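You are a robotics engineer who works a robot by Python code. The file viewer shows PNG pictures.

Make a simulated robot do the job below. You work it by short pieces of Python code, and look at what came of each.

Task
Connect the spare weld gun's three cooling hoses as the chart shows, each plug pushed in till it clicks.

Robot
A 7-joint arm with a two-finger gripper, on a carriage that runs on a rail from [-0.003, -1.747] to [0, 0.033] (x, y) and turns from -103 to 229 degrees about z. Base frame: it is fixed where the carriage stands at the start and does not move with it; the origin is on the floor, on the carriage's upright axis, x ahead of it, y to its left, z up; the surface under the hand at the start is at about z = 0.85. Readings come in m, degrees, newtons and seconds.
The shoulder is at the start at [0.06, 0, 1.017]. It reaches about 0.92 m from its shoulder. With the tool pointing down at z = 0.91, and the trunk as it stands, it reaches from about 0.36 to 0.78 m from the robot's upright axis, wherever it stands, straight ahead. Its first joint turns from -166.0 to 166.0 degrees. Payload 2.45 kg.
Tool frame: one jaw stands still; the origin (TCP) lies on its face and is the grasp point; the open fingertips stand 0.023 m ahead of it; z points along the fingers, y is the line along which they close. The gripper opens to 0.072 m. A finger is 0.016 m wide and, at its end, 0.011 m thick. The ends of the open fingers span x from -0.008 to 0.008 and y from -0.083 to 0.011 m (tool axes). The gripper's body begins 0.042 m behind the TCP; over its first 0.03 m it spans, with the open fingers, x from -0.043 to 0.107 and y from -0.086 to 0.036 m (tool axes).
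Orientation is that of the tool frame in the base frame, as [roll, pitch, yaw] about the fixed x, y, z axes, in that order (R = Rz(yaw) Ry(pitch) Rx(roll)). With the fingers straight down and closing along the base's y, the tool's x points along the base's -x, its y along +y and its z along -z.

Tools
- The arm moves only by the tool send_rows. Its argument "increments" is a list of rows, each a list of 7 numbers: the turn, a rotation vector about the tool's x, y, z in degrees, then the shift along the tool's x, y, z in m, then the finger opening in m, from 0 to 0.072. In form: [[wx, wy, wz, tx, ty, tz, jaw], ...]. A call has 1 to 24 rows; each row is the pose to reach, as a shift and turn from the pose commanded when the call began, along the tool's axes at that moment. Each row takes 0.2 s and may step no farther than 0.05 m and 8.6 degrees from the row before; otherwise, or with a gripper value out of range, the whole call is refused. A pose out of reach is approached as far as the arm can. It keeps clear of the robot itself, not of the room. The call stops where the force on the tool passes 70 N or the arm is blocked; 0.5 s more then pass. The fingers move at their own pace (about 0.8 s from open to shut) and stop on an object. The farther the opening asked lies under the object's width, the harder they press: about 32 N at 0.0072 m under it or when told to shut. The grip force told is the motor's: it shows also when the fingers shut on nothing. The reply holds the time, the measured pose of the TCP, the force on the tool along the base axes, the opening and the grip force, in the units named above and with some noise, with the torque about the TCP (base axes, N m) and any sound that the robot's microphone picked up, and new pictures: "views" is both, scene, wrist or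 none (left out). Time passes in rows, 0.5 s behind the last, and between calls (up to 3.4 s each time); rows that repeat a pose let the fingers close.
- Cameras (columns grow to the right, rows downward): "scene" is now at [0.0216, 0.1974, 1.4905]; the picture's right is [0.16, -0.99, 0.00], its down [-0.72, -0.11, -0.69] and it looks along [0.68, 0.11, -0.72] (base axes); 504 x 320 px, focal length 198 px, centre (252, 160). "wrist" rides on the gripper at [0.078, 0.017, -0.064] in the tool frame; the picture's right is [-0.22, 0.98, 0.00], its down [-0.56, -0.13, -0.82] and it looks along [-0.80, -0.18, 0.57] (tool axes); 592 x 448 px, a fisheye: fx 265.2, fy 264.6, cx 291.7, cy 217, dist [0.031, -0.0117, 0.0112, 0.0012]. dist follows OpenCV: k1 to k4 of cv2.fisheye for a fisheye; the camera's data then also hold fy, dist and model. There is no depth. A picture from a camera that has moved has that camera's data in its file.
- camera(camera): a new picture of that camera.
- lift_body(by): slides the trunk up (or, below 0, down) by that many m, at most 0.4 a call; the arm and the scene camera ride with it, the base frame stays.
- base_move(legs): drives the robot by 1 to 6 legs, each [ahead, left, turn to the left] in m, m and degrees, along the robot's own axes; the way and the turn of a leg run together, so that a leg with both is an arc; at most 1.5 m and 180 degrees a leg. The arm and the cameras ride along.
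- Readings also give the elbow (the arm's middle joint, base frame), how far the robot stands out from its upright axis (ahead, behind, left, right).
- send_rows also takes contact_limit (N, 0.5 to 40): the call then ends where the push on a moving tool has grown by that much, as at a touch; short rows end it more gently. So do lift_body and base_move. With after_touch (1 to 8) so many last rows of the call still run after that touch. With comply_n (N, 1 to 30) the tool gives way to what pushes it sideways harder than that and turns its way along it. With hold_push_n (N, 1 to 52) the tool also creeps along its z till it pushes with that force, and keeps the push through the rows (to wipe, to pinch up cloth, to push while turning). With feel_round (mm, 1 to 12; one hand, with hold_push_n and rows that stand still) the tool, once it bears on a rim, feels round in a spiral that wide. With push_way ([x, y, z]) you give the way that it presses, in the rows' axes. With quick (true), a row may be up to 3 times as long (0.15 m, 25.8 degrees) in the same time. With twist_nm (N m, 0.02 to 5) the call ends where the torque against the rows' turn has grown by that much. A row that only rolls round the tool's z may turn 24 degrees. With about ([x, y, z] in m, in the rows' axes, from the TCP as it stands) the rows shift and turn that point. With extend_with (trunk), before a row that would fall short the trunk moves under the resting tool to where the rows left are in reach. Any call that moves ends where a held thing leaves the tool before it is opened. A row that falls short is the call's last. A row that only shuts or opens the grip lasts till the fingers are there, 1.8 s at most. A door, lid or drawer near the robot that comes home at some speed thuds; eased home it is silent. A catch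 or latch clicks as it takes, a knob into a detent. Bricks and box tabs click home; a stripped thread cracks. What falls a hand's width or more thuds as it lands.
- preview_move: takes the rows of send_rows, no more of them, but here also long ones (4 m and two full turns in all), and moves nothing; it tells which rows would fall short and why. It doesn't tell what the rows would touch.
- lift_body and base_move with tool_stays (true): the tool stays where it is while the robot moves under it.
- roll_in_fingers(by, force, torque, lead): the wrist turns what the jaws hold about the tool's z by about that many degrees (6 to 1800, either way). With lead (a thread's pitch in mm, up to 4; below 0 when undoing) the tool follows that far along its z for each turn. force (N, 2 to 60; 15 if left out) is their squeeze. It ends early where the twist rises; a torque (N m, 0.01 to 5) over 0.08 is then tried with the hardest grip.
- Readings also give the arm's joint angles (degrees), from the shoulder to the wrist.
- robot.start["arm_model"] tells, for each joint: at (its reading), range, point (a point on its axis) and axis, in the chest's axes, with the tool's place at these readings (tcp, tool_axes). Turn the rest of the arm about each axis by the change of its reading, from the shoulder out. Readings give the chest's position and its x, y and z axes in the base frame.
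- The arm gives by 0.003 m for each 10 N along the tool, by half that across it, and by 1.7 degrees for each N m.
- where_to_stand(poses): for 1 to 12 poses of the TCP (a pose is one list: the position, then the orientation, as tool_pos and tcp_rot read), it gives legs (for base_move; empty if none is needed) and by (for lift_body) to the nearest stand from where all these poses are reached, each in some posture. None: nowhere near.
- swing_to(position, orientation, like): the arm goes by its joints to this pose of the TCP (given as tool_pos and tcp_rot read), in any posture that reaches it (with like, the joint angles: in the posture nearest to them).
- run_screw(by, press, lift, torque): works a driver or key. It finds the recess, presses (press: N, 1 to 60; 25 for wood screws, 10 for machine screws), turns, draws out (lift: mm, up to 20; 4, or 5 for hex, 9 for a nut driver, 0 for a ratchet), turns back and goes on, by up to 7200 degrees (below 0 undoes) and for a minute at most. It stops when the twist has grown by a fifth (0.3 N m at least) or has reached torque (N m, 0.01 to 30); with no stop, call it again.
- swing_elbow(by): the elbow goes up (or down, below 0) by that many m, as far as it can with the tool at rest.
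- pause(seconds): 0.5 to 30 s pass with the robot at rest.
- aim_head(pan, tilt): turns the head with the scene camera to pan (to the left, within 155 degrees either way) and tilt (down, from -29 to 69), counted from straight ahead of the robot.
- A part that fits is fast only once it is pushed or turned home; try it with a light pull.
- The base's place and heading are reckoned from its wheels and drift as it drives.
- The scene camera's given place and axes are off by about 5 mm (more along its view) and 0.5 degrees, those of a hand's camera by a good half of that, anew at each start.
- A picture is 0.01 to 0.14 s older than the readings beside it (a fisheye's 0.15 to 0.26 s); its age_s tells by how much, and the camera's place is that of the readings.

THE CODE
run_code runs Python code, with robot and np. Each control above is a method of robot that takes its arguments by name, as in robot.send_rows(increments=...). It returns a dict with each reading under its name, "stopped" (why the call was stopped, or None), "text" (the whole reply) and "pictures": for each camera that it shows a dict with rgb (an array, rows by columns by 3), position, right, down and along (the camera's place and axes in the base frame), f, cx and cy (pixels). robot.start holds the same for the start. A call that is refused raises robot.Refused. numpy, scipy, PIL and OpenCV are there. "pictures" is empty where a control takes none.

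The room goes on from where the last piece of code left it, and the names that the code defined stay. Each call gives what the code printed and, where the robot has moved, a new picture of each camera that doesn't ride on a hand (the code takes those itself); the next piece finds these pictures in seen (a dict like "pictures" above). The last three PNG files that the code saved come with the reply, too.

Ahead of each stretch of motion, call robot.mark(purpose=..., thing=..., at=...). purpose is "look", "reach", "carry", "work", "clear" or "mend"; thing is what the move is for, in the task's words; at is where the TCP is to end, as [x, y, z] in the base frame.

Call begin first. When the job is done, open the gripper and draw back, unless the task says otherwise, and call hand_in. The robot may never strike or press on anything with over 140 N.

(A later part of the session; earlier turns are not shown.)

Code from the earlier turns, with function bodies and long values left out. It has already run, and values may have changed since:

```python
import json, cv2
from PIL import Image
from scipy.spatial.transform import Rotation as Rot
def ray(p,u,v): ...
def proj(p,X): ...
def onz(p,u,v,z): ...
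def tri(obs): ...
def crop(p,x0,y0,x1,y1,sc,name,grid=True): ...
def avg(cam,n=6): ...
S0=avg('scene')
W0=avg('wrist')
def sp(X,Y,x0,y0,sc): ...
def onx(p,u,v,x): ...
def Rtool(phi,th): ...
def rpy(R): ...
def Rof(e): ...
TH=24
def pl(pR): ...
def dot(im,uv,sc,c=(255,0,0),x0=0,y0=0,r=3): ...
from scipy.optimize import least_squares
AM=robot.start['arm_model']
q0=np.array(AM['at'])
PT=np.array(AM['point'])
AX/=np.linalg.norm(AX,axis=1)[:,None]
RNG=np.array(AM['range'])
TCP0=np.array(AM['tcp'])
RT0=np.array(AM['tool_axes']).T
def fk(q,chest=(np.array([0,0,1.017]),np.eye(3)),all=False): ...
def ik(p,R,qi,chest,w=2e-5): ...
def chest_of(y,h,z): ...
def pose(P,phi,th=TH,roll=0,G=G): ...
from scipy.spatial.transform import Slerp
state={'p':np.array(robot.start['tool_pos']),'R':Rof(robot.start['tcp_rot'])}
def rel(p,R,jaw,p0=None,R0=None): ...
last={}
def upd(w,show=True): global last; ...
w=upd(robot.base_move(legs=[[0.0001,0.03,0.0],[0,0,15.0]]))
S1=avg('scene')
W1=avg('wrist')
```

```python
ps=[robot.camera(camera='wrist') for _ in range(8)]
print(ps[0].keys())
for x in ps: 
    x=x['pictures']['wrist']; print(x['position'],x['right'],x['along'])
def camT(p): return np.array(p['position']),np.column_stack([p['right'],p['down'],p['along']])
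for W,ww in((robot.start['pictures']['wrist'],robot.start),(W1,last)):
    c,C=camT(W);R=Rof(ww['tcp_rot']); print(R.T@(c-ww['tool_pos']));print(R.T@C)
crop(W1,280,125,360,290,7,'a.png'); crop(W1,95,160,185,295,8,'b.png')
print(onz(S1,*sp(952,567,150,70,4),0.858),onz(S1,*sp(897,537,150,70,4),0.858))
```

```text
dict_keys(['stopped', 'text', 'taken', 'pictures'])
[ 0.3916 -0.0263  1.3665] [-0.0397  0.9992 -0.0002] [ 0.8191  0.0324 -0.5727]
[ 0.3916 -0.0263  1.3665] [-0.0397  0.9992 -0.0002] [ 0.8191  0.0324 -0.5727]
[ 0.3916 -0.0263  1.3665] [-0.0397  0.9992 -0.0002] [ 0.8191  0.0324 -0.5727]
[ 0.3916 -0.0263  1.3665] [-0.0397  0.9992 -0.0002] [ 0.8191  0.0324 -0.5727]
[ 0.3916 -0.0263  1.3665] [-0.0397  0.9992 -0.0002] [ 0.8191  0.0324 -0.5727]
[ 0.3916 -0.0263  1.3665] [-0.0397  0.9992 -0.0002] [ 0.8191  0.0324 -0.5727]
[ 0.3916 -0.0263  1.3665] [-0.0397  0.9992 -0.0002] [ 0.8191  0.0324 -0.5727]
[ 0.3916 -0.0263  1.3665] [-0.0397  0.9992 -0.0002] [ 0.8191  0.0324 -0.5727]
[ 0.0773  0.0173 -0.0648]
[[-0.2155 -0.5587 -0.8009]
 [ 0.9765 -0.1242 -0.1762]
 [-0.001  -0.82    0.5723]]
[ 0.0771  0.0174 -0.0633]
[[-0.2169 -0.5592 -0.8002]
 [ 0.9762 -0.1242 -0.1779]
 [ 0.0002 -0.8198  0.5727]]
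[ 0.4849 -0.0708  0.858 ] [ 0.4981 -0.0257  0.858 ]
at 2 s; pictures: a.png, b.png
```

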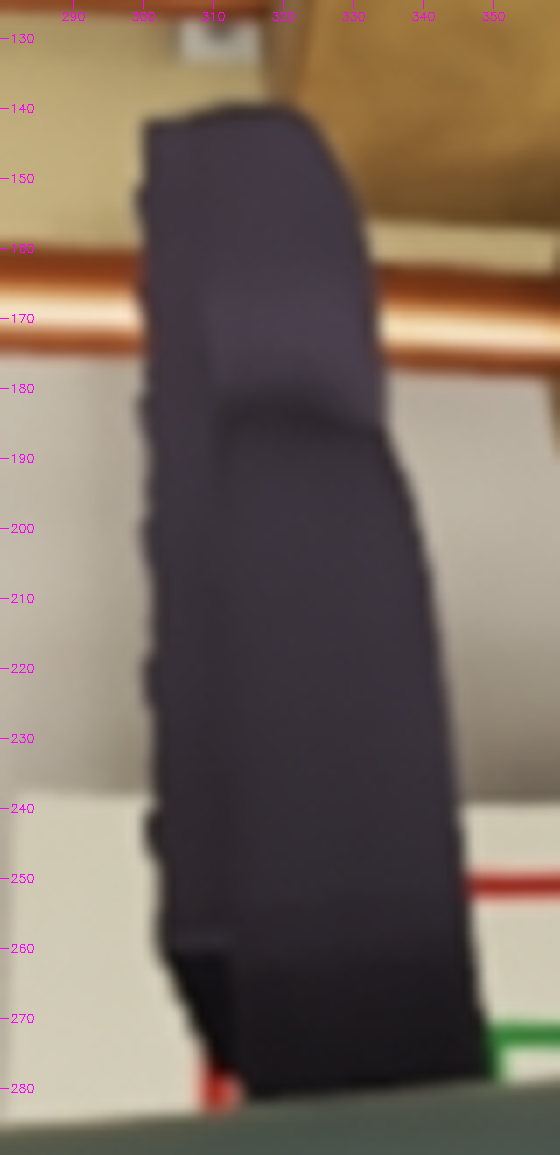

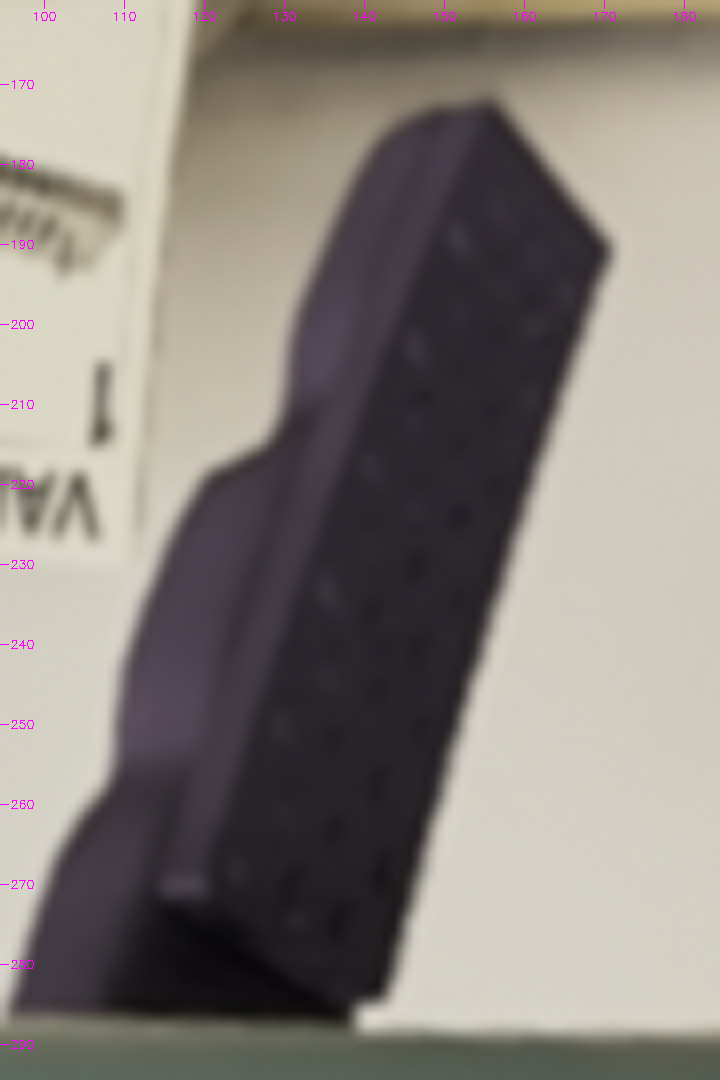

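```python
mounts=[]
def addmount(W,ww):
    c,C=camT(W);R=Rof(ww['tcp_rot']); mounts.append((R.T@(c-ww['tool_pos']),Rot.from_matrix(R.T@C)))
addmount(robot.start['pictures']['wrist'],robot.start);addmount(W1,last)
MP=np.array([0.0777,0.0172,-0.064]); MR=Rot.concatenate([m[1] for m in mounts]).mean().as_matrix()
print(MR)
def toolcam(x):
    C=Rot.from_rotvec(np.radians(x[3:6])).as_matrix()@MR
    q={k:W1[k] for k in('f','fy','cx','cy','dist','model')}
    q.update(position=MP+x[:3],right=C[:,0],down=C[:,1],along=C[:,2]); return q
def fingres(x,ex):
    q=toolcam(x); w,zb,yo=ex
    pts=[([w,yo,.023],(300,142)),([w,-.072-yo,.023],(156,171.5)),([-w,-.072-yo,.023],(171,190.5)),([w,yo,zb],(302.5,260)),([w,-.072-yo,zb],(120,270)),([-w,-.072-yo,zb],(142.5,284.5))]
    return np.concatenate([proj(q,P)-uv for P,uv in pts])
def f(x): return np.r_[fingres(x[:6],x[6:])/0.7,x[:3]/0.003,x[3:6]/0.3,(x[6]-.008)/.0005,(x[7]+.023)/.003,x[8]/.0005]
s=least_squares(f,np.r_[np.zeros(6),.008,-.023,0],x_scale=[.001]*3+[.3]*3+[.001]*3)
print(s.x,fingres(s.x[:6],s.x[6:]).round(1))
CAL=s.x[:6].copy()
```

```text
[[-0.2162 -0.5589 -0.8005]
 [ 0.9763 -0.1241 -0.177 ]
 [-0.0004 -0.8199  0.5725]]
[-0.0015 -0.005   0.0007  0.3328  0.003  -0.1339  0.0074 -0.0299  0.0002] [-0.1 -0.  -0.2  0.3  0.  -0.  -0.1 -0.3 -0.2  0.2  0.4  0.1]
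at 2 s; pictures: none, as the robot has not moved
```

```python
from scipy.interpolate import CubicSpline, PchipInterpolator
def toolpose(p):
    c,C=camT(p); U,_,Vt=np.linalg.svd(C@MR.T); R=U@Vt; return c-R@MP,R
def fix(p):
    t,R=toolpose(p); q=dict(p); tc=toolcam(CAL)
    q['position']=t+R@tc['position']
    for k in('right','down','along'): q[k]=R@tc[k]
    q['tp']=t;q['tR']=R; return q
def wrist(n=4):
    q=fix(avg('wrist',n)); state['p']=q['tp'].copy(); state['R']=q['tR'].copy(); return q
def plan(wps,jaw0,vmax=0.042,wmax=7.8,ease=True,nmin=2):
    # wps: [(p,R,jaw)], from the present pose; gives poses along a smooth curve
    P=[state['p']]+[w[0] for w in wps]; Rs=[state['R']]+[w[1] for w in wps]; J=[jaw0]+[w[2] for w in wps]
    s=[0]
    for i in range(1,len(P)):
        s.append(s[-1]+max(np.linalg.norm(P[i]-P[i-1])/vmax,np.degrees(Rot.from_matrix(Rs[i-1].T@Rs[i]).magnitude())/wmax,0.05))
    s=np.array(s); cp=PchipInterpolator(s,np.array(P)); sl=Slerp(s,Rot.from_matrix(np.array(Rs)))
    n=max(nmin,int(np.ceil(s[-1])))
    while True:
        v=np.ones(n)
        if ease and n>=4: v[0]=0.55; v[-1]=0.4; v[-2]=0.8
        u=np.cumsum(v)/v.sum()*s[-1]; u=np.minimum(u,s[-1])
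        out=[(cp(x),sl(x).as_matrix(),float(np.interp(x,s,J))) for x in u]
        prev=(P[0],Rs[0]); ok=True
        for o in out:
            if np.linalg.norm(o[0]-prev[0])>min(0.049,vmax*1.16) or np.degrees(Rot.from_matrix(prev[1].T@o[1]).magnitude())>min(8.5,wmax*1.09): ok=False
            prev=o
        if ok: return out
        n+=1
JAW=[0.072]
def go(wps,preview=False,show=True,vmax=0.042,wmax=7.8,nmin=2,**kw):
    out=plan(wps,JAW[0],vmax,wmax,nmin=nmin)
    if preview:
        st=max(1,int(np.ceil(len(out)/24))); oo=out[::-1][::st][::-1]
        print(len(out),robot.preview_move(increments=[rel(*o) for o in oo])['text']); return out
    k=int(np.ceil(len(out)/24)); m=int(np.ceil(len(out)/k)); p0,R0=state['p'],state['R']
    for i in range(0,len(out),m):
        ch=out[i:i+m]
        w=upd(robot.send_rows(increments=[rel(*o,p0,R0) for o in ch],**kw),show)
        JAW[0]=ch[-1][2]; p0,R0=ch[-1][0],ch[-1][1]
        if w['stopped']: print('STOPPED',w['stopped']); break
    return w
W1f=fix(W1); state['p']=W1f['tp'];state['R']=W1f['tR']; print(state['p'],rpy(state['R']))
hov=pose([0.491,-0.040,0.858+0.06],-105.5)
wps=[(*hov,0.034)]
out=go(wps,preview=True)
ch=chest_of(0.0285,15,1.017); q=np.array(last['joint angles'])
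for o in out[::3]+out[-1:]:
    q,e,er=ik(o[0],o[1],q,ch); print(q.round(0),round(e,4))
```

```text
[ 0.4711 -0.0232  1.3025] [-179.97     -0.0218 -165.24  ]
16 every row is in reach
[ 20.   8.  -5.  78. -37. 113. -57.] 0.0
[ 17.   7.  -6.  94. -31.  90. -19.] 0.0
[ 13.   9.  -8. 104. -32.  73.  17.] 0.0
[  7.  16. -13. 111. -34.  61.  52.] 0.0
[  0.  25. -21. 114. -32.  52.  83.] 0.0
[ -3.  34. -25. 113. -28.  48. 101.] 0.0
[ -3.  34. -25. 113. -28.  48. 101.] 0.0
at 2 s; pictures: scene
```

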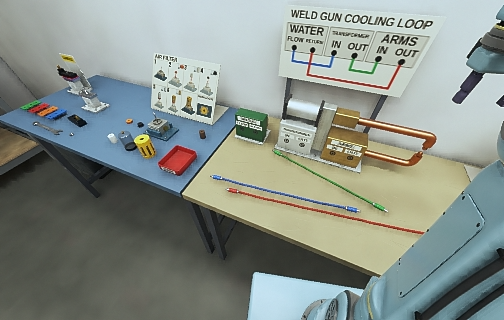

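```python
robot.mark(purpose='reach',thing='green hose, right plug',at=[float(x) for x in pose([0.491,-0.043,0.858],-105.5)[0]])
go(wps)
W2=wrist(); print(W2['tp'],hov[0],rpy(W2['tR']),rpy(hov[1]))
addmount(robot.camera(camera='wrist')['pictures']['wrist'],last)
crop(W2,0,0,592,448,2,'a.png'); crop(W2,220,0,380,170,7,'b.png')
```

```text
t: 5.5 | tool_pos: [0.5006, -0.0363, 0.9341] | tcp_rot: [179.7, 24.0, 74.5] | ft_force: [-1.3, -0.9, -0.8] | torque: [0.01, -0.02, 0.03] | grip_width: 0.0337 | grasp_force: 0.0 | joint angles: [-1.1, 33.3, -22.9, 113.5, -29.6, 48.0, 102.4] | joints allow a turn about the tool's z of: [210.0, -300.0] | chest position: [-0.0002, 0.0285, 1.0174]
[ 0.5016 -0.0353  0.9333] [ 0.5007 -0.0351  0.9344] [179.6257  23.9246  74.4416] [180.   24.   74.5]
at 5 s; pictures: scene, a.png, b.png
```

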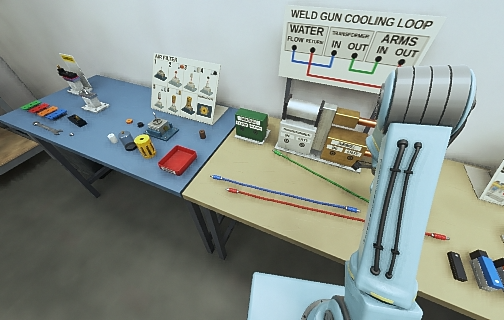

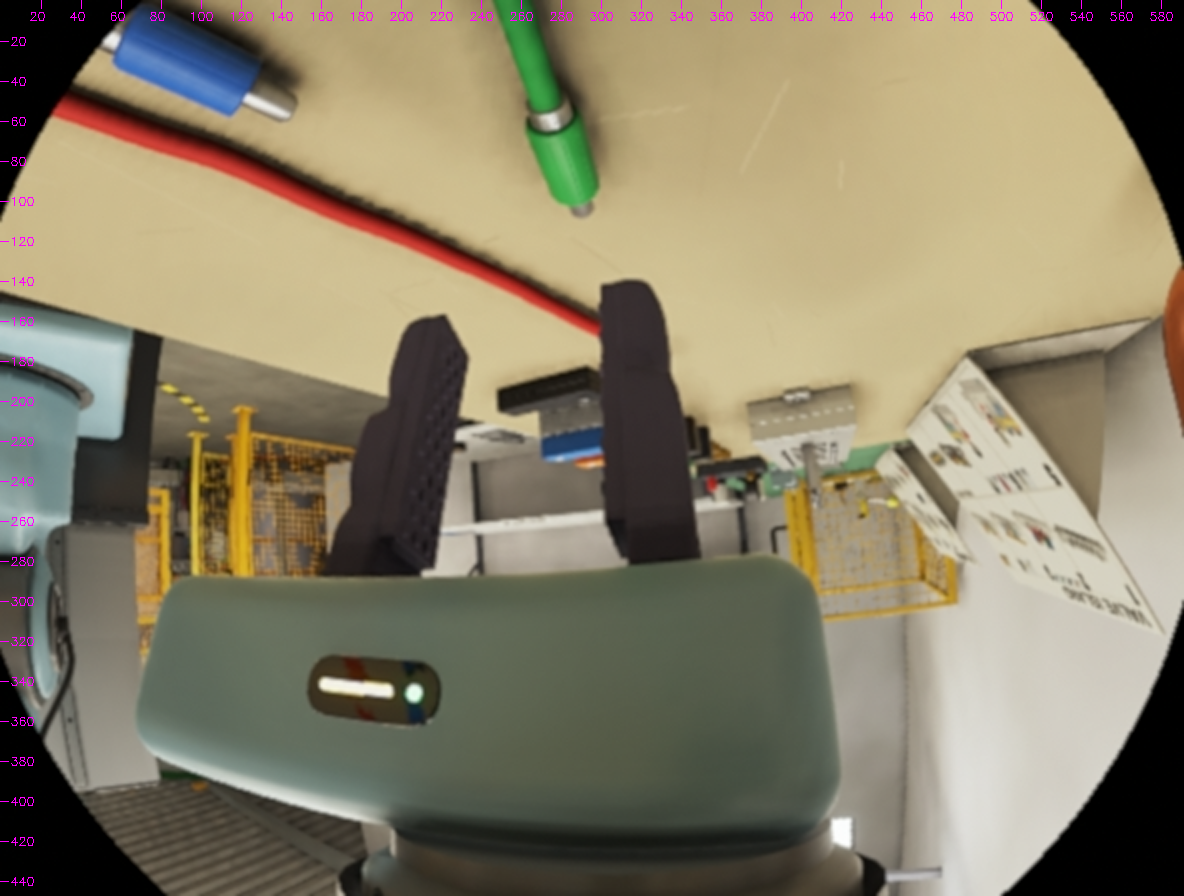

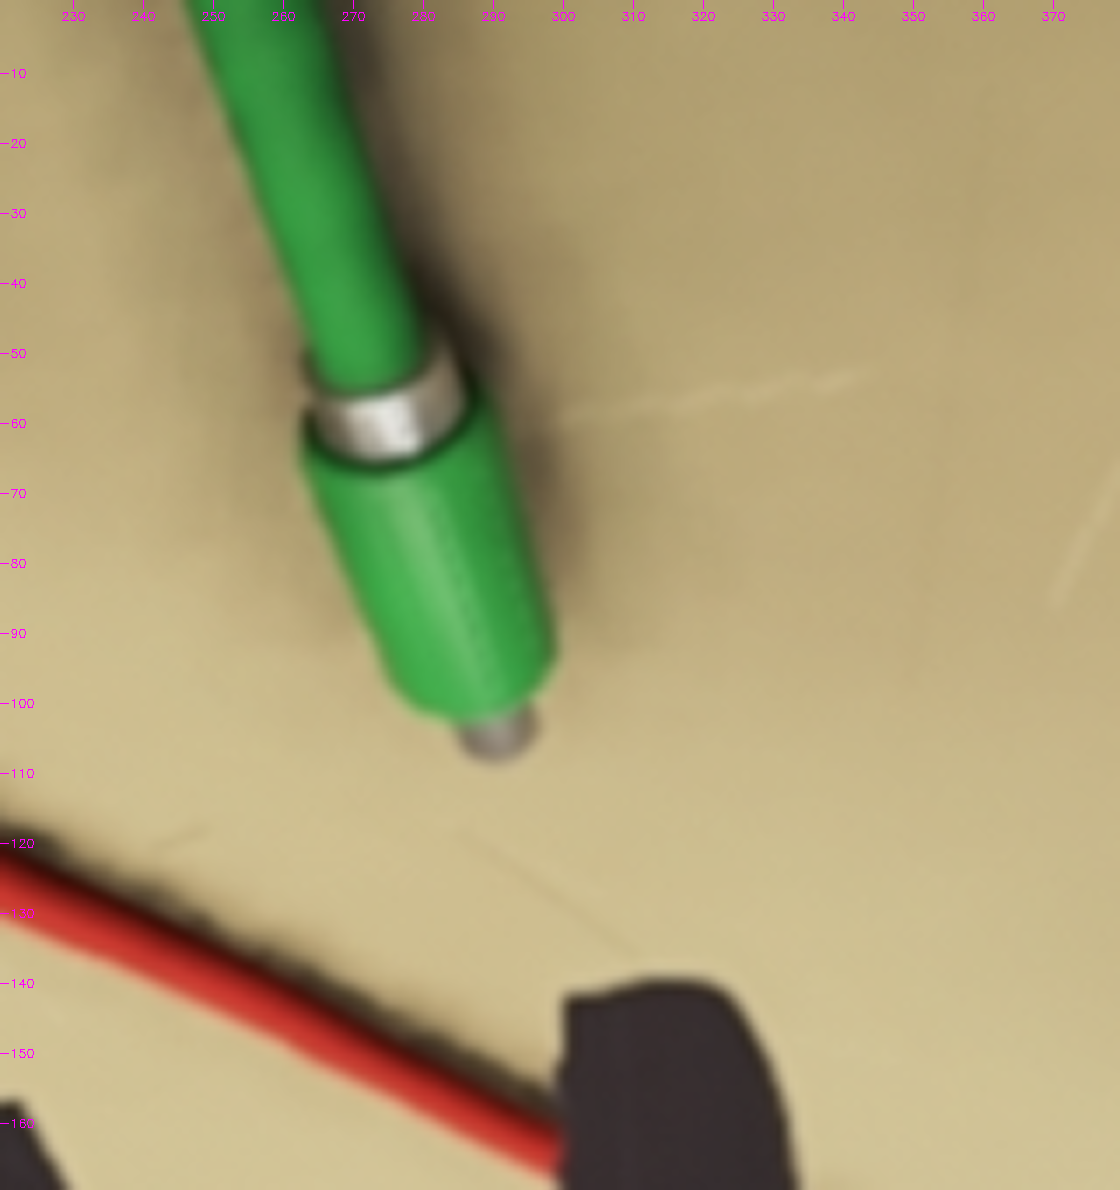

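```python
from scipy import ndimage as ndi
def rays(p,uv):
    return np.array([ray(p,u,v)[1] for u,v in uv])
def cyl_sdf(X,A,d,s0,s1,r):
    w=X-A; s=w@d; rad=np.linalg.norm(w-s[...,None]*d,axis=-1)
    a=rad-r; b=np.abs(s-(s0+s1)/2)-(s1-s0)/2
    return np.minimum(np.maximum(a,b),0)+np.hypot(np.maximum(a,0),np.maximum(b,0))
def ray_sdf(o,D,A,d,s0,s1,r):
    t0=(A+d*(s0+s1)/2-o)@D.T; lo=t0-0.04; hi=t0+0.04
    for _ in range(40):
        m1=lo+(hi-lo)*0.382; m2=lo+(hi-lo)*0.618
        f1=cyl_sdf(o+m1[:,None]*D,A,d,s0,s1,r); f2=cyl_sdf(o+m2[:,None]*D,A,d,s0,s1,r)
        k=f1<f2; hi=np.where(k,m2,hi); lo=np.where(k,lo,m1)
    return cyl_sdf(o+((lo+hi)/2)[:,None]*D,A,d,s0,s1,r)
def dirv(phi,el=0):
    p,e=np.radians([phi,el]); return np.array([np.cos(p)*np.cos(e),np.sin(p)*np.cos(e),np.sin(e)])
def circ(A,d,r,n=48):
    a=np.cross(d,[0,0,1.]);a/=np.linalg.norm(a);b=np.cross(d,a)
    return [A+r*(np.cos(t)*a+np.sin(t)*b) for t in np.linspace(0,2*np.pi,n)]
def overlay(p,box,sc,name,circles=(),pts=(),uvs=()):
    x0,y0,x1,y1=box
    im=cv2.resize(np.ascontiguousarray(p['rgb'][y0:y1,x0:x1]),None,fx=sc,fy=sc,interpolation=cv2.INTER_CUBIC)
    for A,d,r,c in circles:
        uv=np.array([proj(p,X) for X in circ(np.array(A),d,r)]); uv=(uv-[x0,y0]+.5)*sc
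        cv2.polylines(im,[uv.round().astype(np.int32)],True,c,1,cv2.LINE_AA)
    for X in pts: dot(im,proj(p,X),sc,(255,0,255),x0,y0,2)
    for uv in uvs: dot(im,uv,sc,(255,255,0),x0,y0,2)
    st=10 if sc>=5 else 20
    for x in range((x0//st+1)*st,x1,st):
        X=int((x-x0+0.5)*sc); cv2.line(im,(X,0),(X,8),(255,0,255),1); cv2.putText(im,str(x),(X-12,20),0,0.4,(255,0,255),1)
    for y in range((y0//st+1)*st,y1,st):
        Y=int((y-y0+0.5)*sc); cv2.line(im,(0,Y),(8,Y),(255,0,255),1); cv2.putText(im,str(y),(10,Y+4),0,0.4,(255,0,255),1)
    Image.fromarray(im).save(name)
gb=[sp(*x,220,0,7) for x in [(302,455),(320,515),(350,595),(385,685),(410,712),(445,722),(485,715),(535,695),(557,655),(545,590),(520,500),(495,420)]]
gr=[sp(*x,220,0,7) for x in [(325,462),(375,476),(430,465),(470,432)]]
gn=[sp(*x,220,0,7) for x in [(460,742),(495,762),(530,745),(538,720)]]
def circ_res(o,D,A,d,r):
    t=((A-o)@d)/(D@d); X=o+t[:,None]*D; return np.linalg.norm(X-A,axis=1)-r
o=W2['position'];Db=rays(W2,gb);Dr=rays(W2,gr);Dn=rays(W2,gn)
for zt in (0.848,0.850,0.852):
    def f(x):
        A=np.array([x[0],x[1],zt+x[3]]);d=dirv(x[2])
        return 1000*np.r_[ray_sdf(o,Db,A,d,-x[4],0,x[3]),circ_res(o,Dr,A-d*x[4],d,x[3]),ray_sdf(o,Dn,A,d,0,x[5],x[6])]
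    s=least_squares(f,[0.487,-0.058,-105,0.008,0.034,0.015,0.004],x_scale=[.001,.001,1,.001,.001,.001,.001])
    print(zt,s.x,np.abs(s.fun).max())
    if zt==0.85: xg=s.x
A=np.array([xg[0],xg[1],0.85+xg[3]]);d=dirv(xg[2])
overlay(W2,(220,0,380,170),7,'a.png',[(A,d,xg[3],(255,0,0)),(A-d*xg[4],d,xg[3],(255,0,0)),(A+d*xg[5],d,xg[6],(0,0,255))])
crop(W2,40,0,170,80,9,'b.png')
```

```text
0.848 [   0.4839   -0.0683 -106.9022    0.0076    0.0324    0.0121    0.0038] 0.5679968323002594
0.85 [   0.4849   -0.0661 -106.8956    0.0075    0.0319    0.0119    0.0037] 0.5602401919675903
0.852 [   0.4858   -0.0639 -106.8943    0.0073    0.0313    0.0117    0.0037] 0.5503024436371
at 5 s; pictures: a.png, b.png
```

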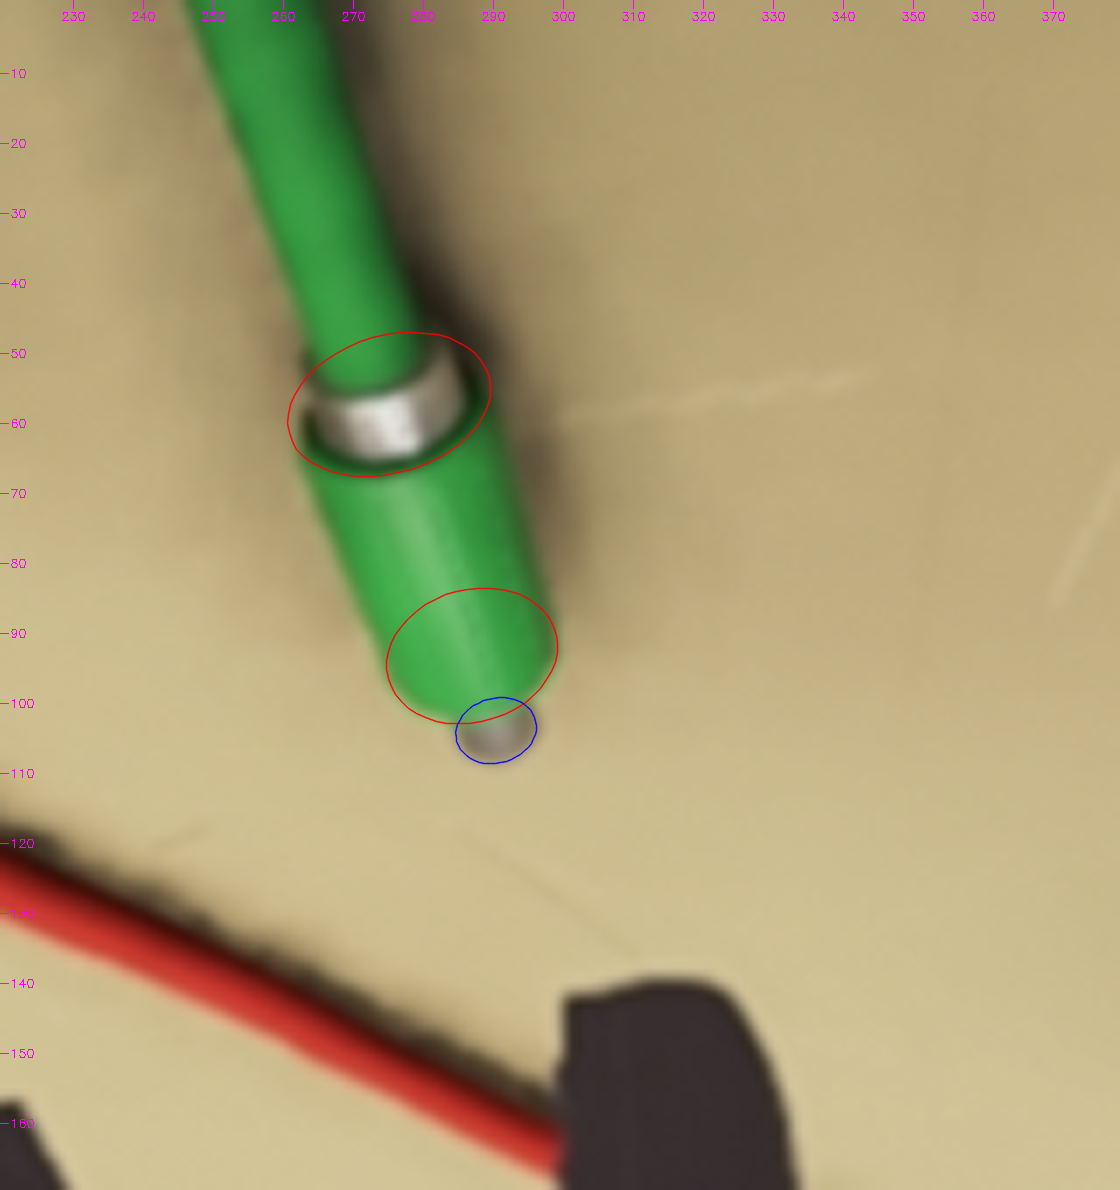

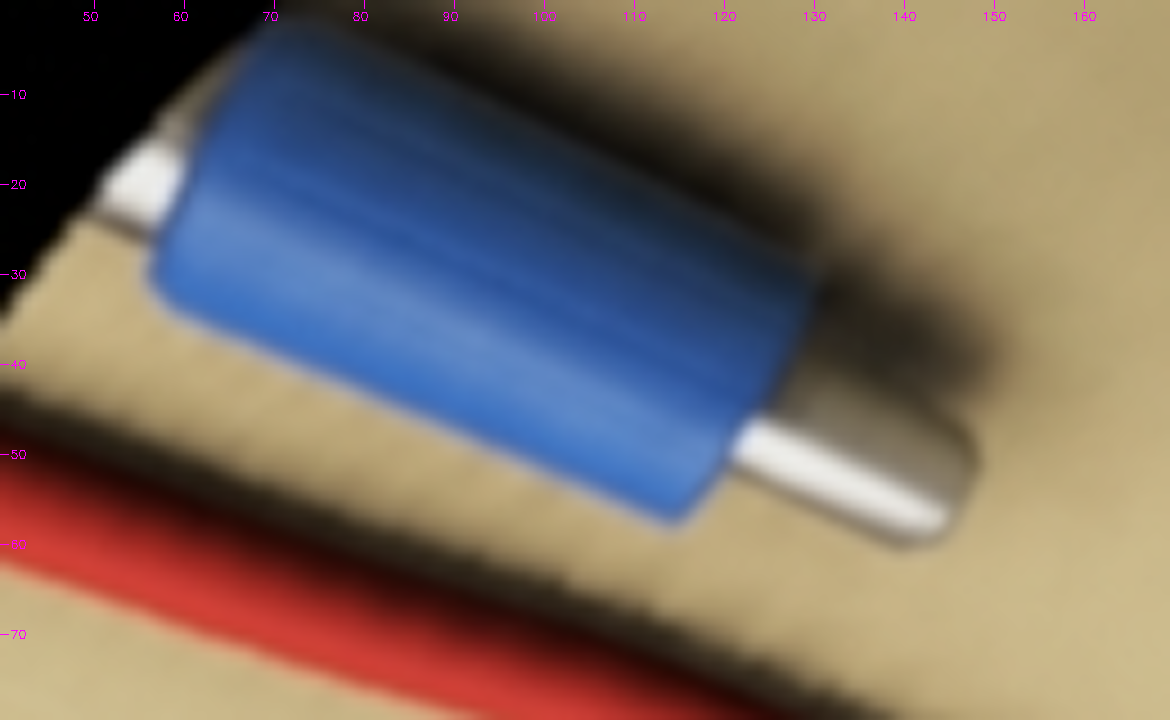

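```python
W0f=fix(W0)
bb=[sp(*x,40,0,9) for x in [(150,280),(175,310),(300,368),(500,455),(670,526),(730,460),(790,365),(820,285),(780,245),(600,165),(400,70),(260,35),(200,140)]]
bn=[sp(*x,40,0,9) for x in [(760,487),(880,542),(930,545),(965,500),(978,455),(940,410)]]
o=W2['position'];Db2=rays(W2,bb);Dn2=rays(W2,bn)
def f(x):
    A=np.array([x[0],x[1],0.85+x[3]]);d=dirv(x[2])
    return 1000*np.r_[ray_sdf(o,Db2,A,d,-x[4],0,x[3]),ray_sdf(o,Dn2,A,d,-0.01,x[5],x[6])]
s=least_squares(f,[0.446,0.03,-82,0.008,0.034,0.015,0.004],x_scale=[.001,.001,1,.001,.001,.001,.001]);print(s.x,s.fun.round(1))
def plugcirc(A,d,r=0.0075,L=0.032,n=0.014): return [(A,d,r,(255,0,0)),(A-d*L,d,r,(255,0,0)),(A+d*n,d,0.0037,(0,0,255))]
def axispts(A,d): return [A+d*0.014,A,A-d*0.032]
overlay(W1f,(245,0,315,30),16,'a.png',[],axispts(A,d))
overlay(W0f,(335,0,405,30),16,'b.png',[],axispts(A,d))
```

```text
[  0.4447   0.007  -85.1698   0.0068   0.5262  -0.0004   0.0039] [ 0.8  1.6  1.6  1.4  1.6 -0.6 -0.6  1.2  0.9  0.1 -0.3 -1.9 -6.2  0.
 -0.3 -0.   0.1 -0.1  0.3]
at 5 s; pictures: a.png, b.png
```

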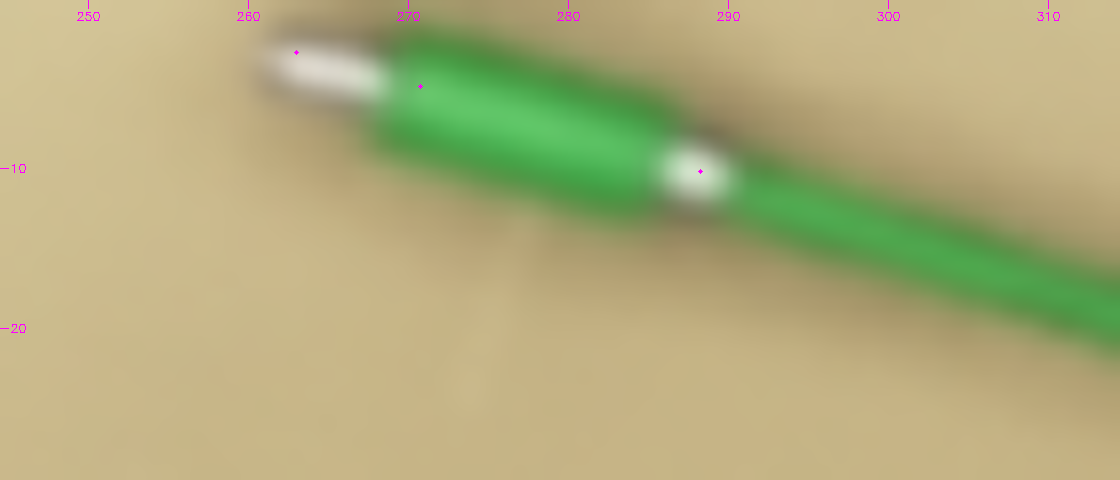

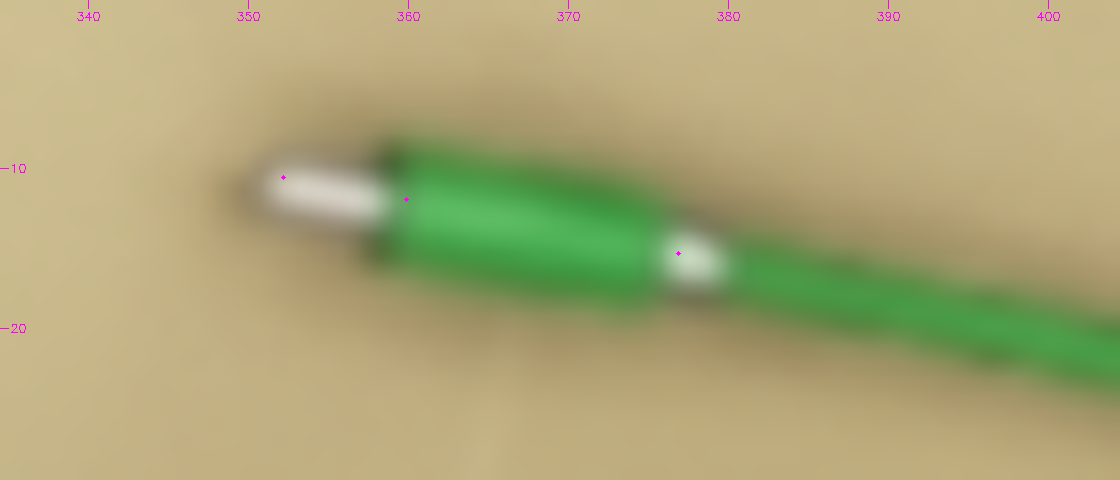

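```python
s=least_squares(f,[0.446,0.022,-85,0.0075,0.032,0.014,0.004],x_scale=[.001,.001,1,.001,.001,.001,.001],bounds=([0,-1,-100,.005,.02,.008,.002],[1,1,-70,.01,.04,.02,.006]));print(s.x,s.fun.round(1))
G=np.array([0,-0.0075,0.0195])
def pose(P,phi,th=TH,roll=0,g=None):
    g=G if g is None else g
    R=Rtool(phi,th); R=Rot.from_rotvec(dirv(phi)*np.radians(roll)).as_matrix()@R
    return np.array(P)-R@g,R
gp=A-d*0.021
pre=pose(gp+[0,0,0.009],xg[2],g=G+[0,-0.002,0])
go([(*pre,0.034)],vmax=0.02)
W3=wrist(); print(W3['tp'],pre[0],rpy(W3['tR']),rpy(pre[1]))
addmount(robot.camera(camera='wrist')['pictures']['wrist'],last)
overlay(W3,(210,60,350,200),8,'a.png',plugcirc(A,d))
```

```text
[  0.4442   0.0203 -82.4514   0.0076   0.031    0.0127   0.0039] [-0.3 -0.3  0.   0.2  0.1 -0.2  0.1  0.   0.3 -0.1 -0.2  0.1  0.1  0.
 -0.  -0.1  0.2 -0.2  0. ]
t: 6.7 | tool_pos: [0.5023, -0.0407, 0.8851] | tcp_rot: [-179.5, 24.0, 73.4] | ft_force: [0.2, 0.6, -0.9] | torque: [0.03, -0.01, -0.01] | grip_width: 0.0337 | grasp_force: 0.0 | joint angles: [1.0, 39.2, -21.4, 113.7, -27.7, 42.3, 106.2] | joints allow a turn about the tool's z of: [190.0, -300.0] | chest position: [-0.0001, 0.0285, 1.0173]
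[ 0.5031 -0.04    0.8857] [ 0.5024 -0.0412  0.8843] [-179.4374   23.7746   73.3232] [180.      24.      73.1044]
at 7 s; pictures: scene, a.png
```

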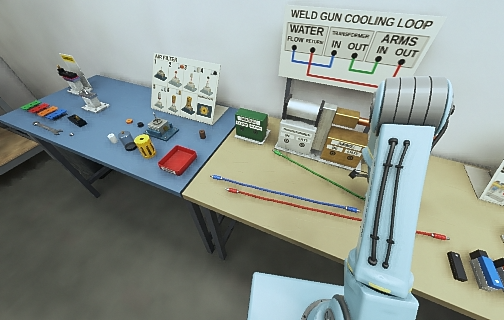

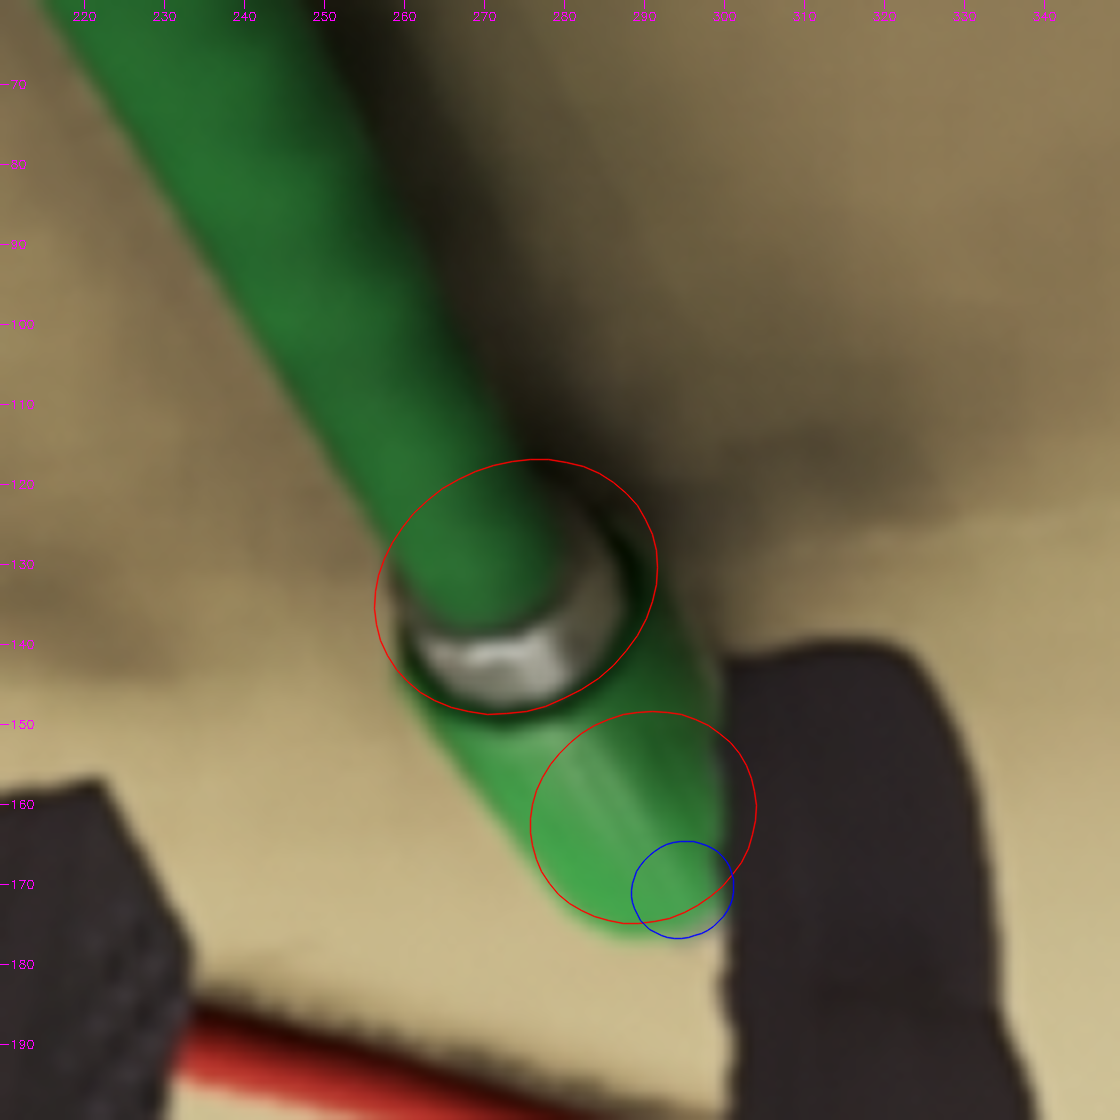

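```python
gb3=[sp(*x,210,60,8) for x in [(398,680),(450,755),(510,835),(560,905),(610,937),(660,938),(705,645)]]
gr3=[sp(*x,210,60,8) for x in [(420,692),(460,722),(510,733),(570,717),(625,672),(652,610)]]
o3=W3['position'];Db3=rays(W3,gb3);Dr3=rays(W3,gr3)
def f2(x):
    A=np.array(x[:3]);d=dirv(x[3]);r,L=x[4],x[5]
    return 1000*np.r_[ray_sdf(o,Db,A,d,-L,0,r),circ_res(o,Dr,A-d*L,d,r-0.0004),ray_sdf(o3,Db3,A,d,-L,0,r),circ_res(o3,Dr3,A-d*L,d,r-0.0004)]
s=least_squares(f2,[*A,xg[2],.0075,.032],x_scale=[.001,.001,.001,1,.001,.001]);print(s.x,s.fun.round(1))
A2=s.x[:3];d2=dirv(s.x[3]);print('in tool',W3['tR'].T@(A2-d2*0.021-W3['tp']))
overlay(W3,(210,60,350,200),8,'a.png',plugcirc(A2,d2,s.x[4],s.x[5]))
xg2=s.x.copy()
```

```text
[   0.4858   -0.0638    0.8595 -107.48      0.0073    0.0308] [-0.1  0.3  0.3  0.3  0.1 -0.1 -0.4  0.1  0.1  0.  -0.2 -0.6 -0.3 -0.
  0.1 -0.3 -0.1 -0.1 -0.3 -0.3  0.1  0.2  0.6 -0.2  0.   0.3  0.2  0.1
 -0.1]
in tool [ 0.0044 -0.0092  0.0268]
at 7 s; pictures: a.png
```

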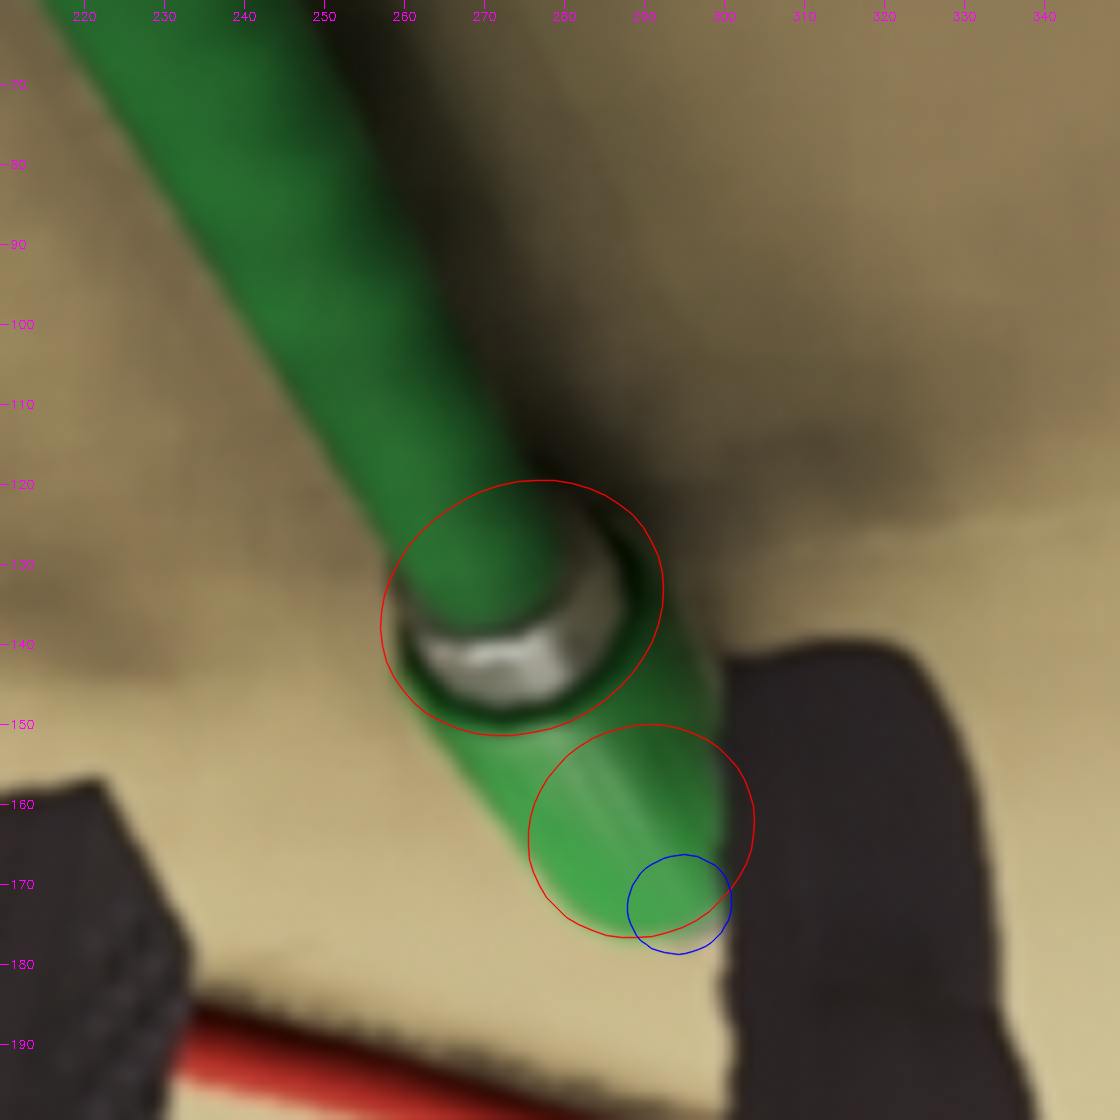

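```python
gp=A2-d2*0.021
tg=pose(gp+[0,0,-0.002],-107.2,g=G+[0,-0.001,0])
w=go([(*tg,0.034)],vmax=0.003,contact_limit=3)
W4=wrist(); print(W4['tp'],tg[0],rpy(W4['tR']))
print('tip low',(W4['tp']+W4['tR']@[0.008,0,0.023])[2],'in tool',W4['tR'].T@(gp-W4['tp']))
overlay(W4,(210,60,350,200),8,'a.png',plugcirc(A2,d2,xg2[4],xg2[5]))
```

```text
t: 7.9 | tool_pos: [0.5022, -0.0402, 0.8757] | tcp_rot: [179.8, 24.0, 72.6] | ft_force: [0.2, 0.1, -0.3] | torque: [0.0, -0.01, 0.0] | grip_width: 0.0337 | grasp_force: 0.1 | joint angles: [0.5, 40.4, -21.8, 114.2, -27.1, 40.1, 108.2] | joints allow a turn about the tool's z of: [190.0, -310.0] | chest position: [-0.0002, 0.0285, 1.0173]
[ 0.5019 -0.039   0.8751] [ 0.5026 -0.0387  0.8753] [179.7361  23.9168  72.4957]
tip low 0.8508557988687862 in tool [-0.0005 -0.008   0.0172]
at 8 s; pictures: scene, a.png
```

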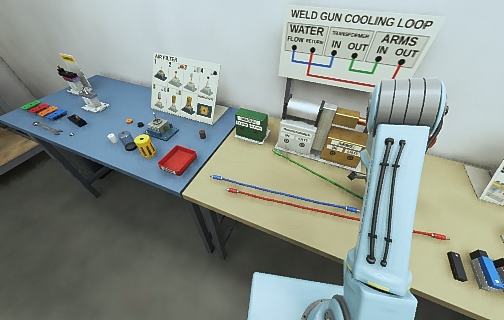

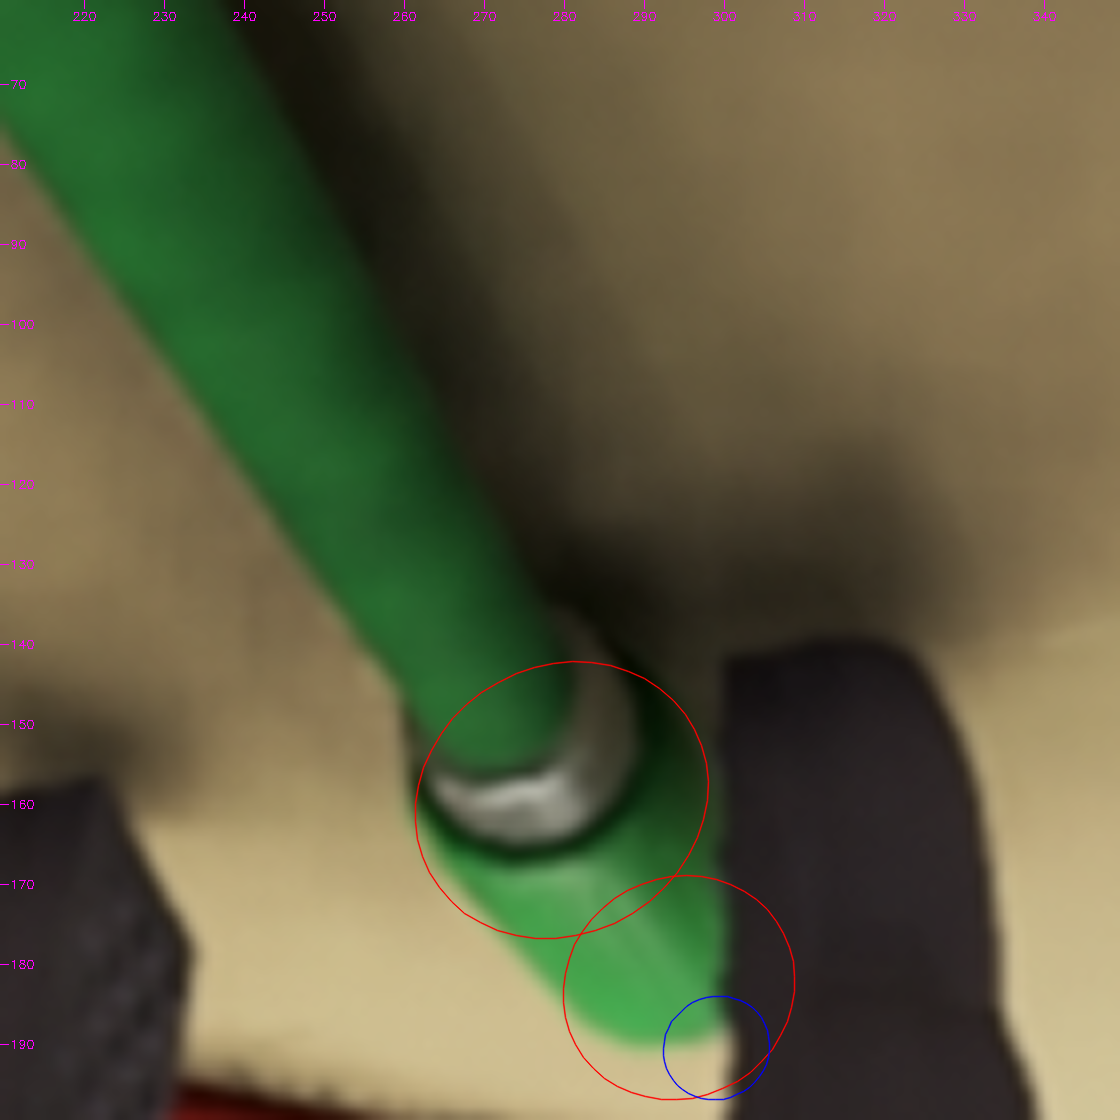

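```python
for i in range(3):
    x=robot.camera(camera='wrist'); pp=x['pictures']['wrist']; print(x['text'],pp['age_s'],toolpose(pp)[0],rpy(toolpose(pp)[1]),np.abs(pp['rgb'].astype(float)-W4['rgb']).mean())
W4b=wrist()
overlay(W4b,(210,60,350,200),8,'a.png',plugcirc(A2,d2,xg2[4],xg2[5]))
for m in mounts: print(m[0])
ch=(np.array(last['chest position']),np.array(last['chest axes']).T)
print(fk(np.array(last['joint angles']),ch)[0])
crop(W4b,0,0,592,448,2,'b.png');crop(W3,0,0,592,448,2,'c.png')
```

```text
taken 0.236 [ 0.5019 -0.039   0.8751] [179.7361  23.9168  72.4957] 3.8950440395752897
taken 0.236 [ 0.5019 -0.039   0.8751] [179.7361  23.9168  72.4957] 1.2973400297619047
taken 0.236 [ 0.5019 -0.039   0.8751] [179.7361  23.9168  72.4957] 7.148657446509009
[ 0.0773  0.0173 -0.0648]
[ 0.0771  0.0174 -0.0633]
[ 0.0791  0.0179 -0.0639]
[ 0.078   0.018  -0.0652]
[ 0.5012 -0.0411  0.8756]
at 8 s; pictures: a.png, b.png, c.png
```

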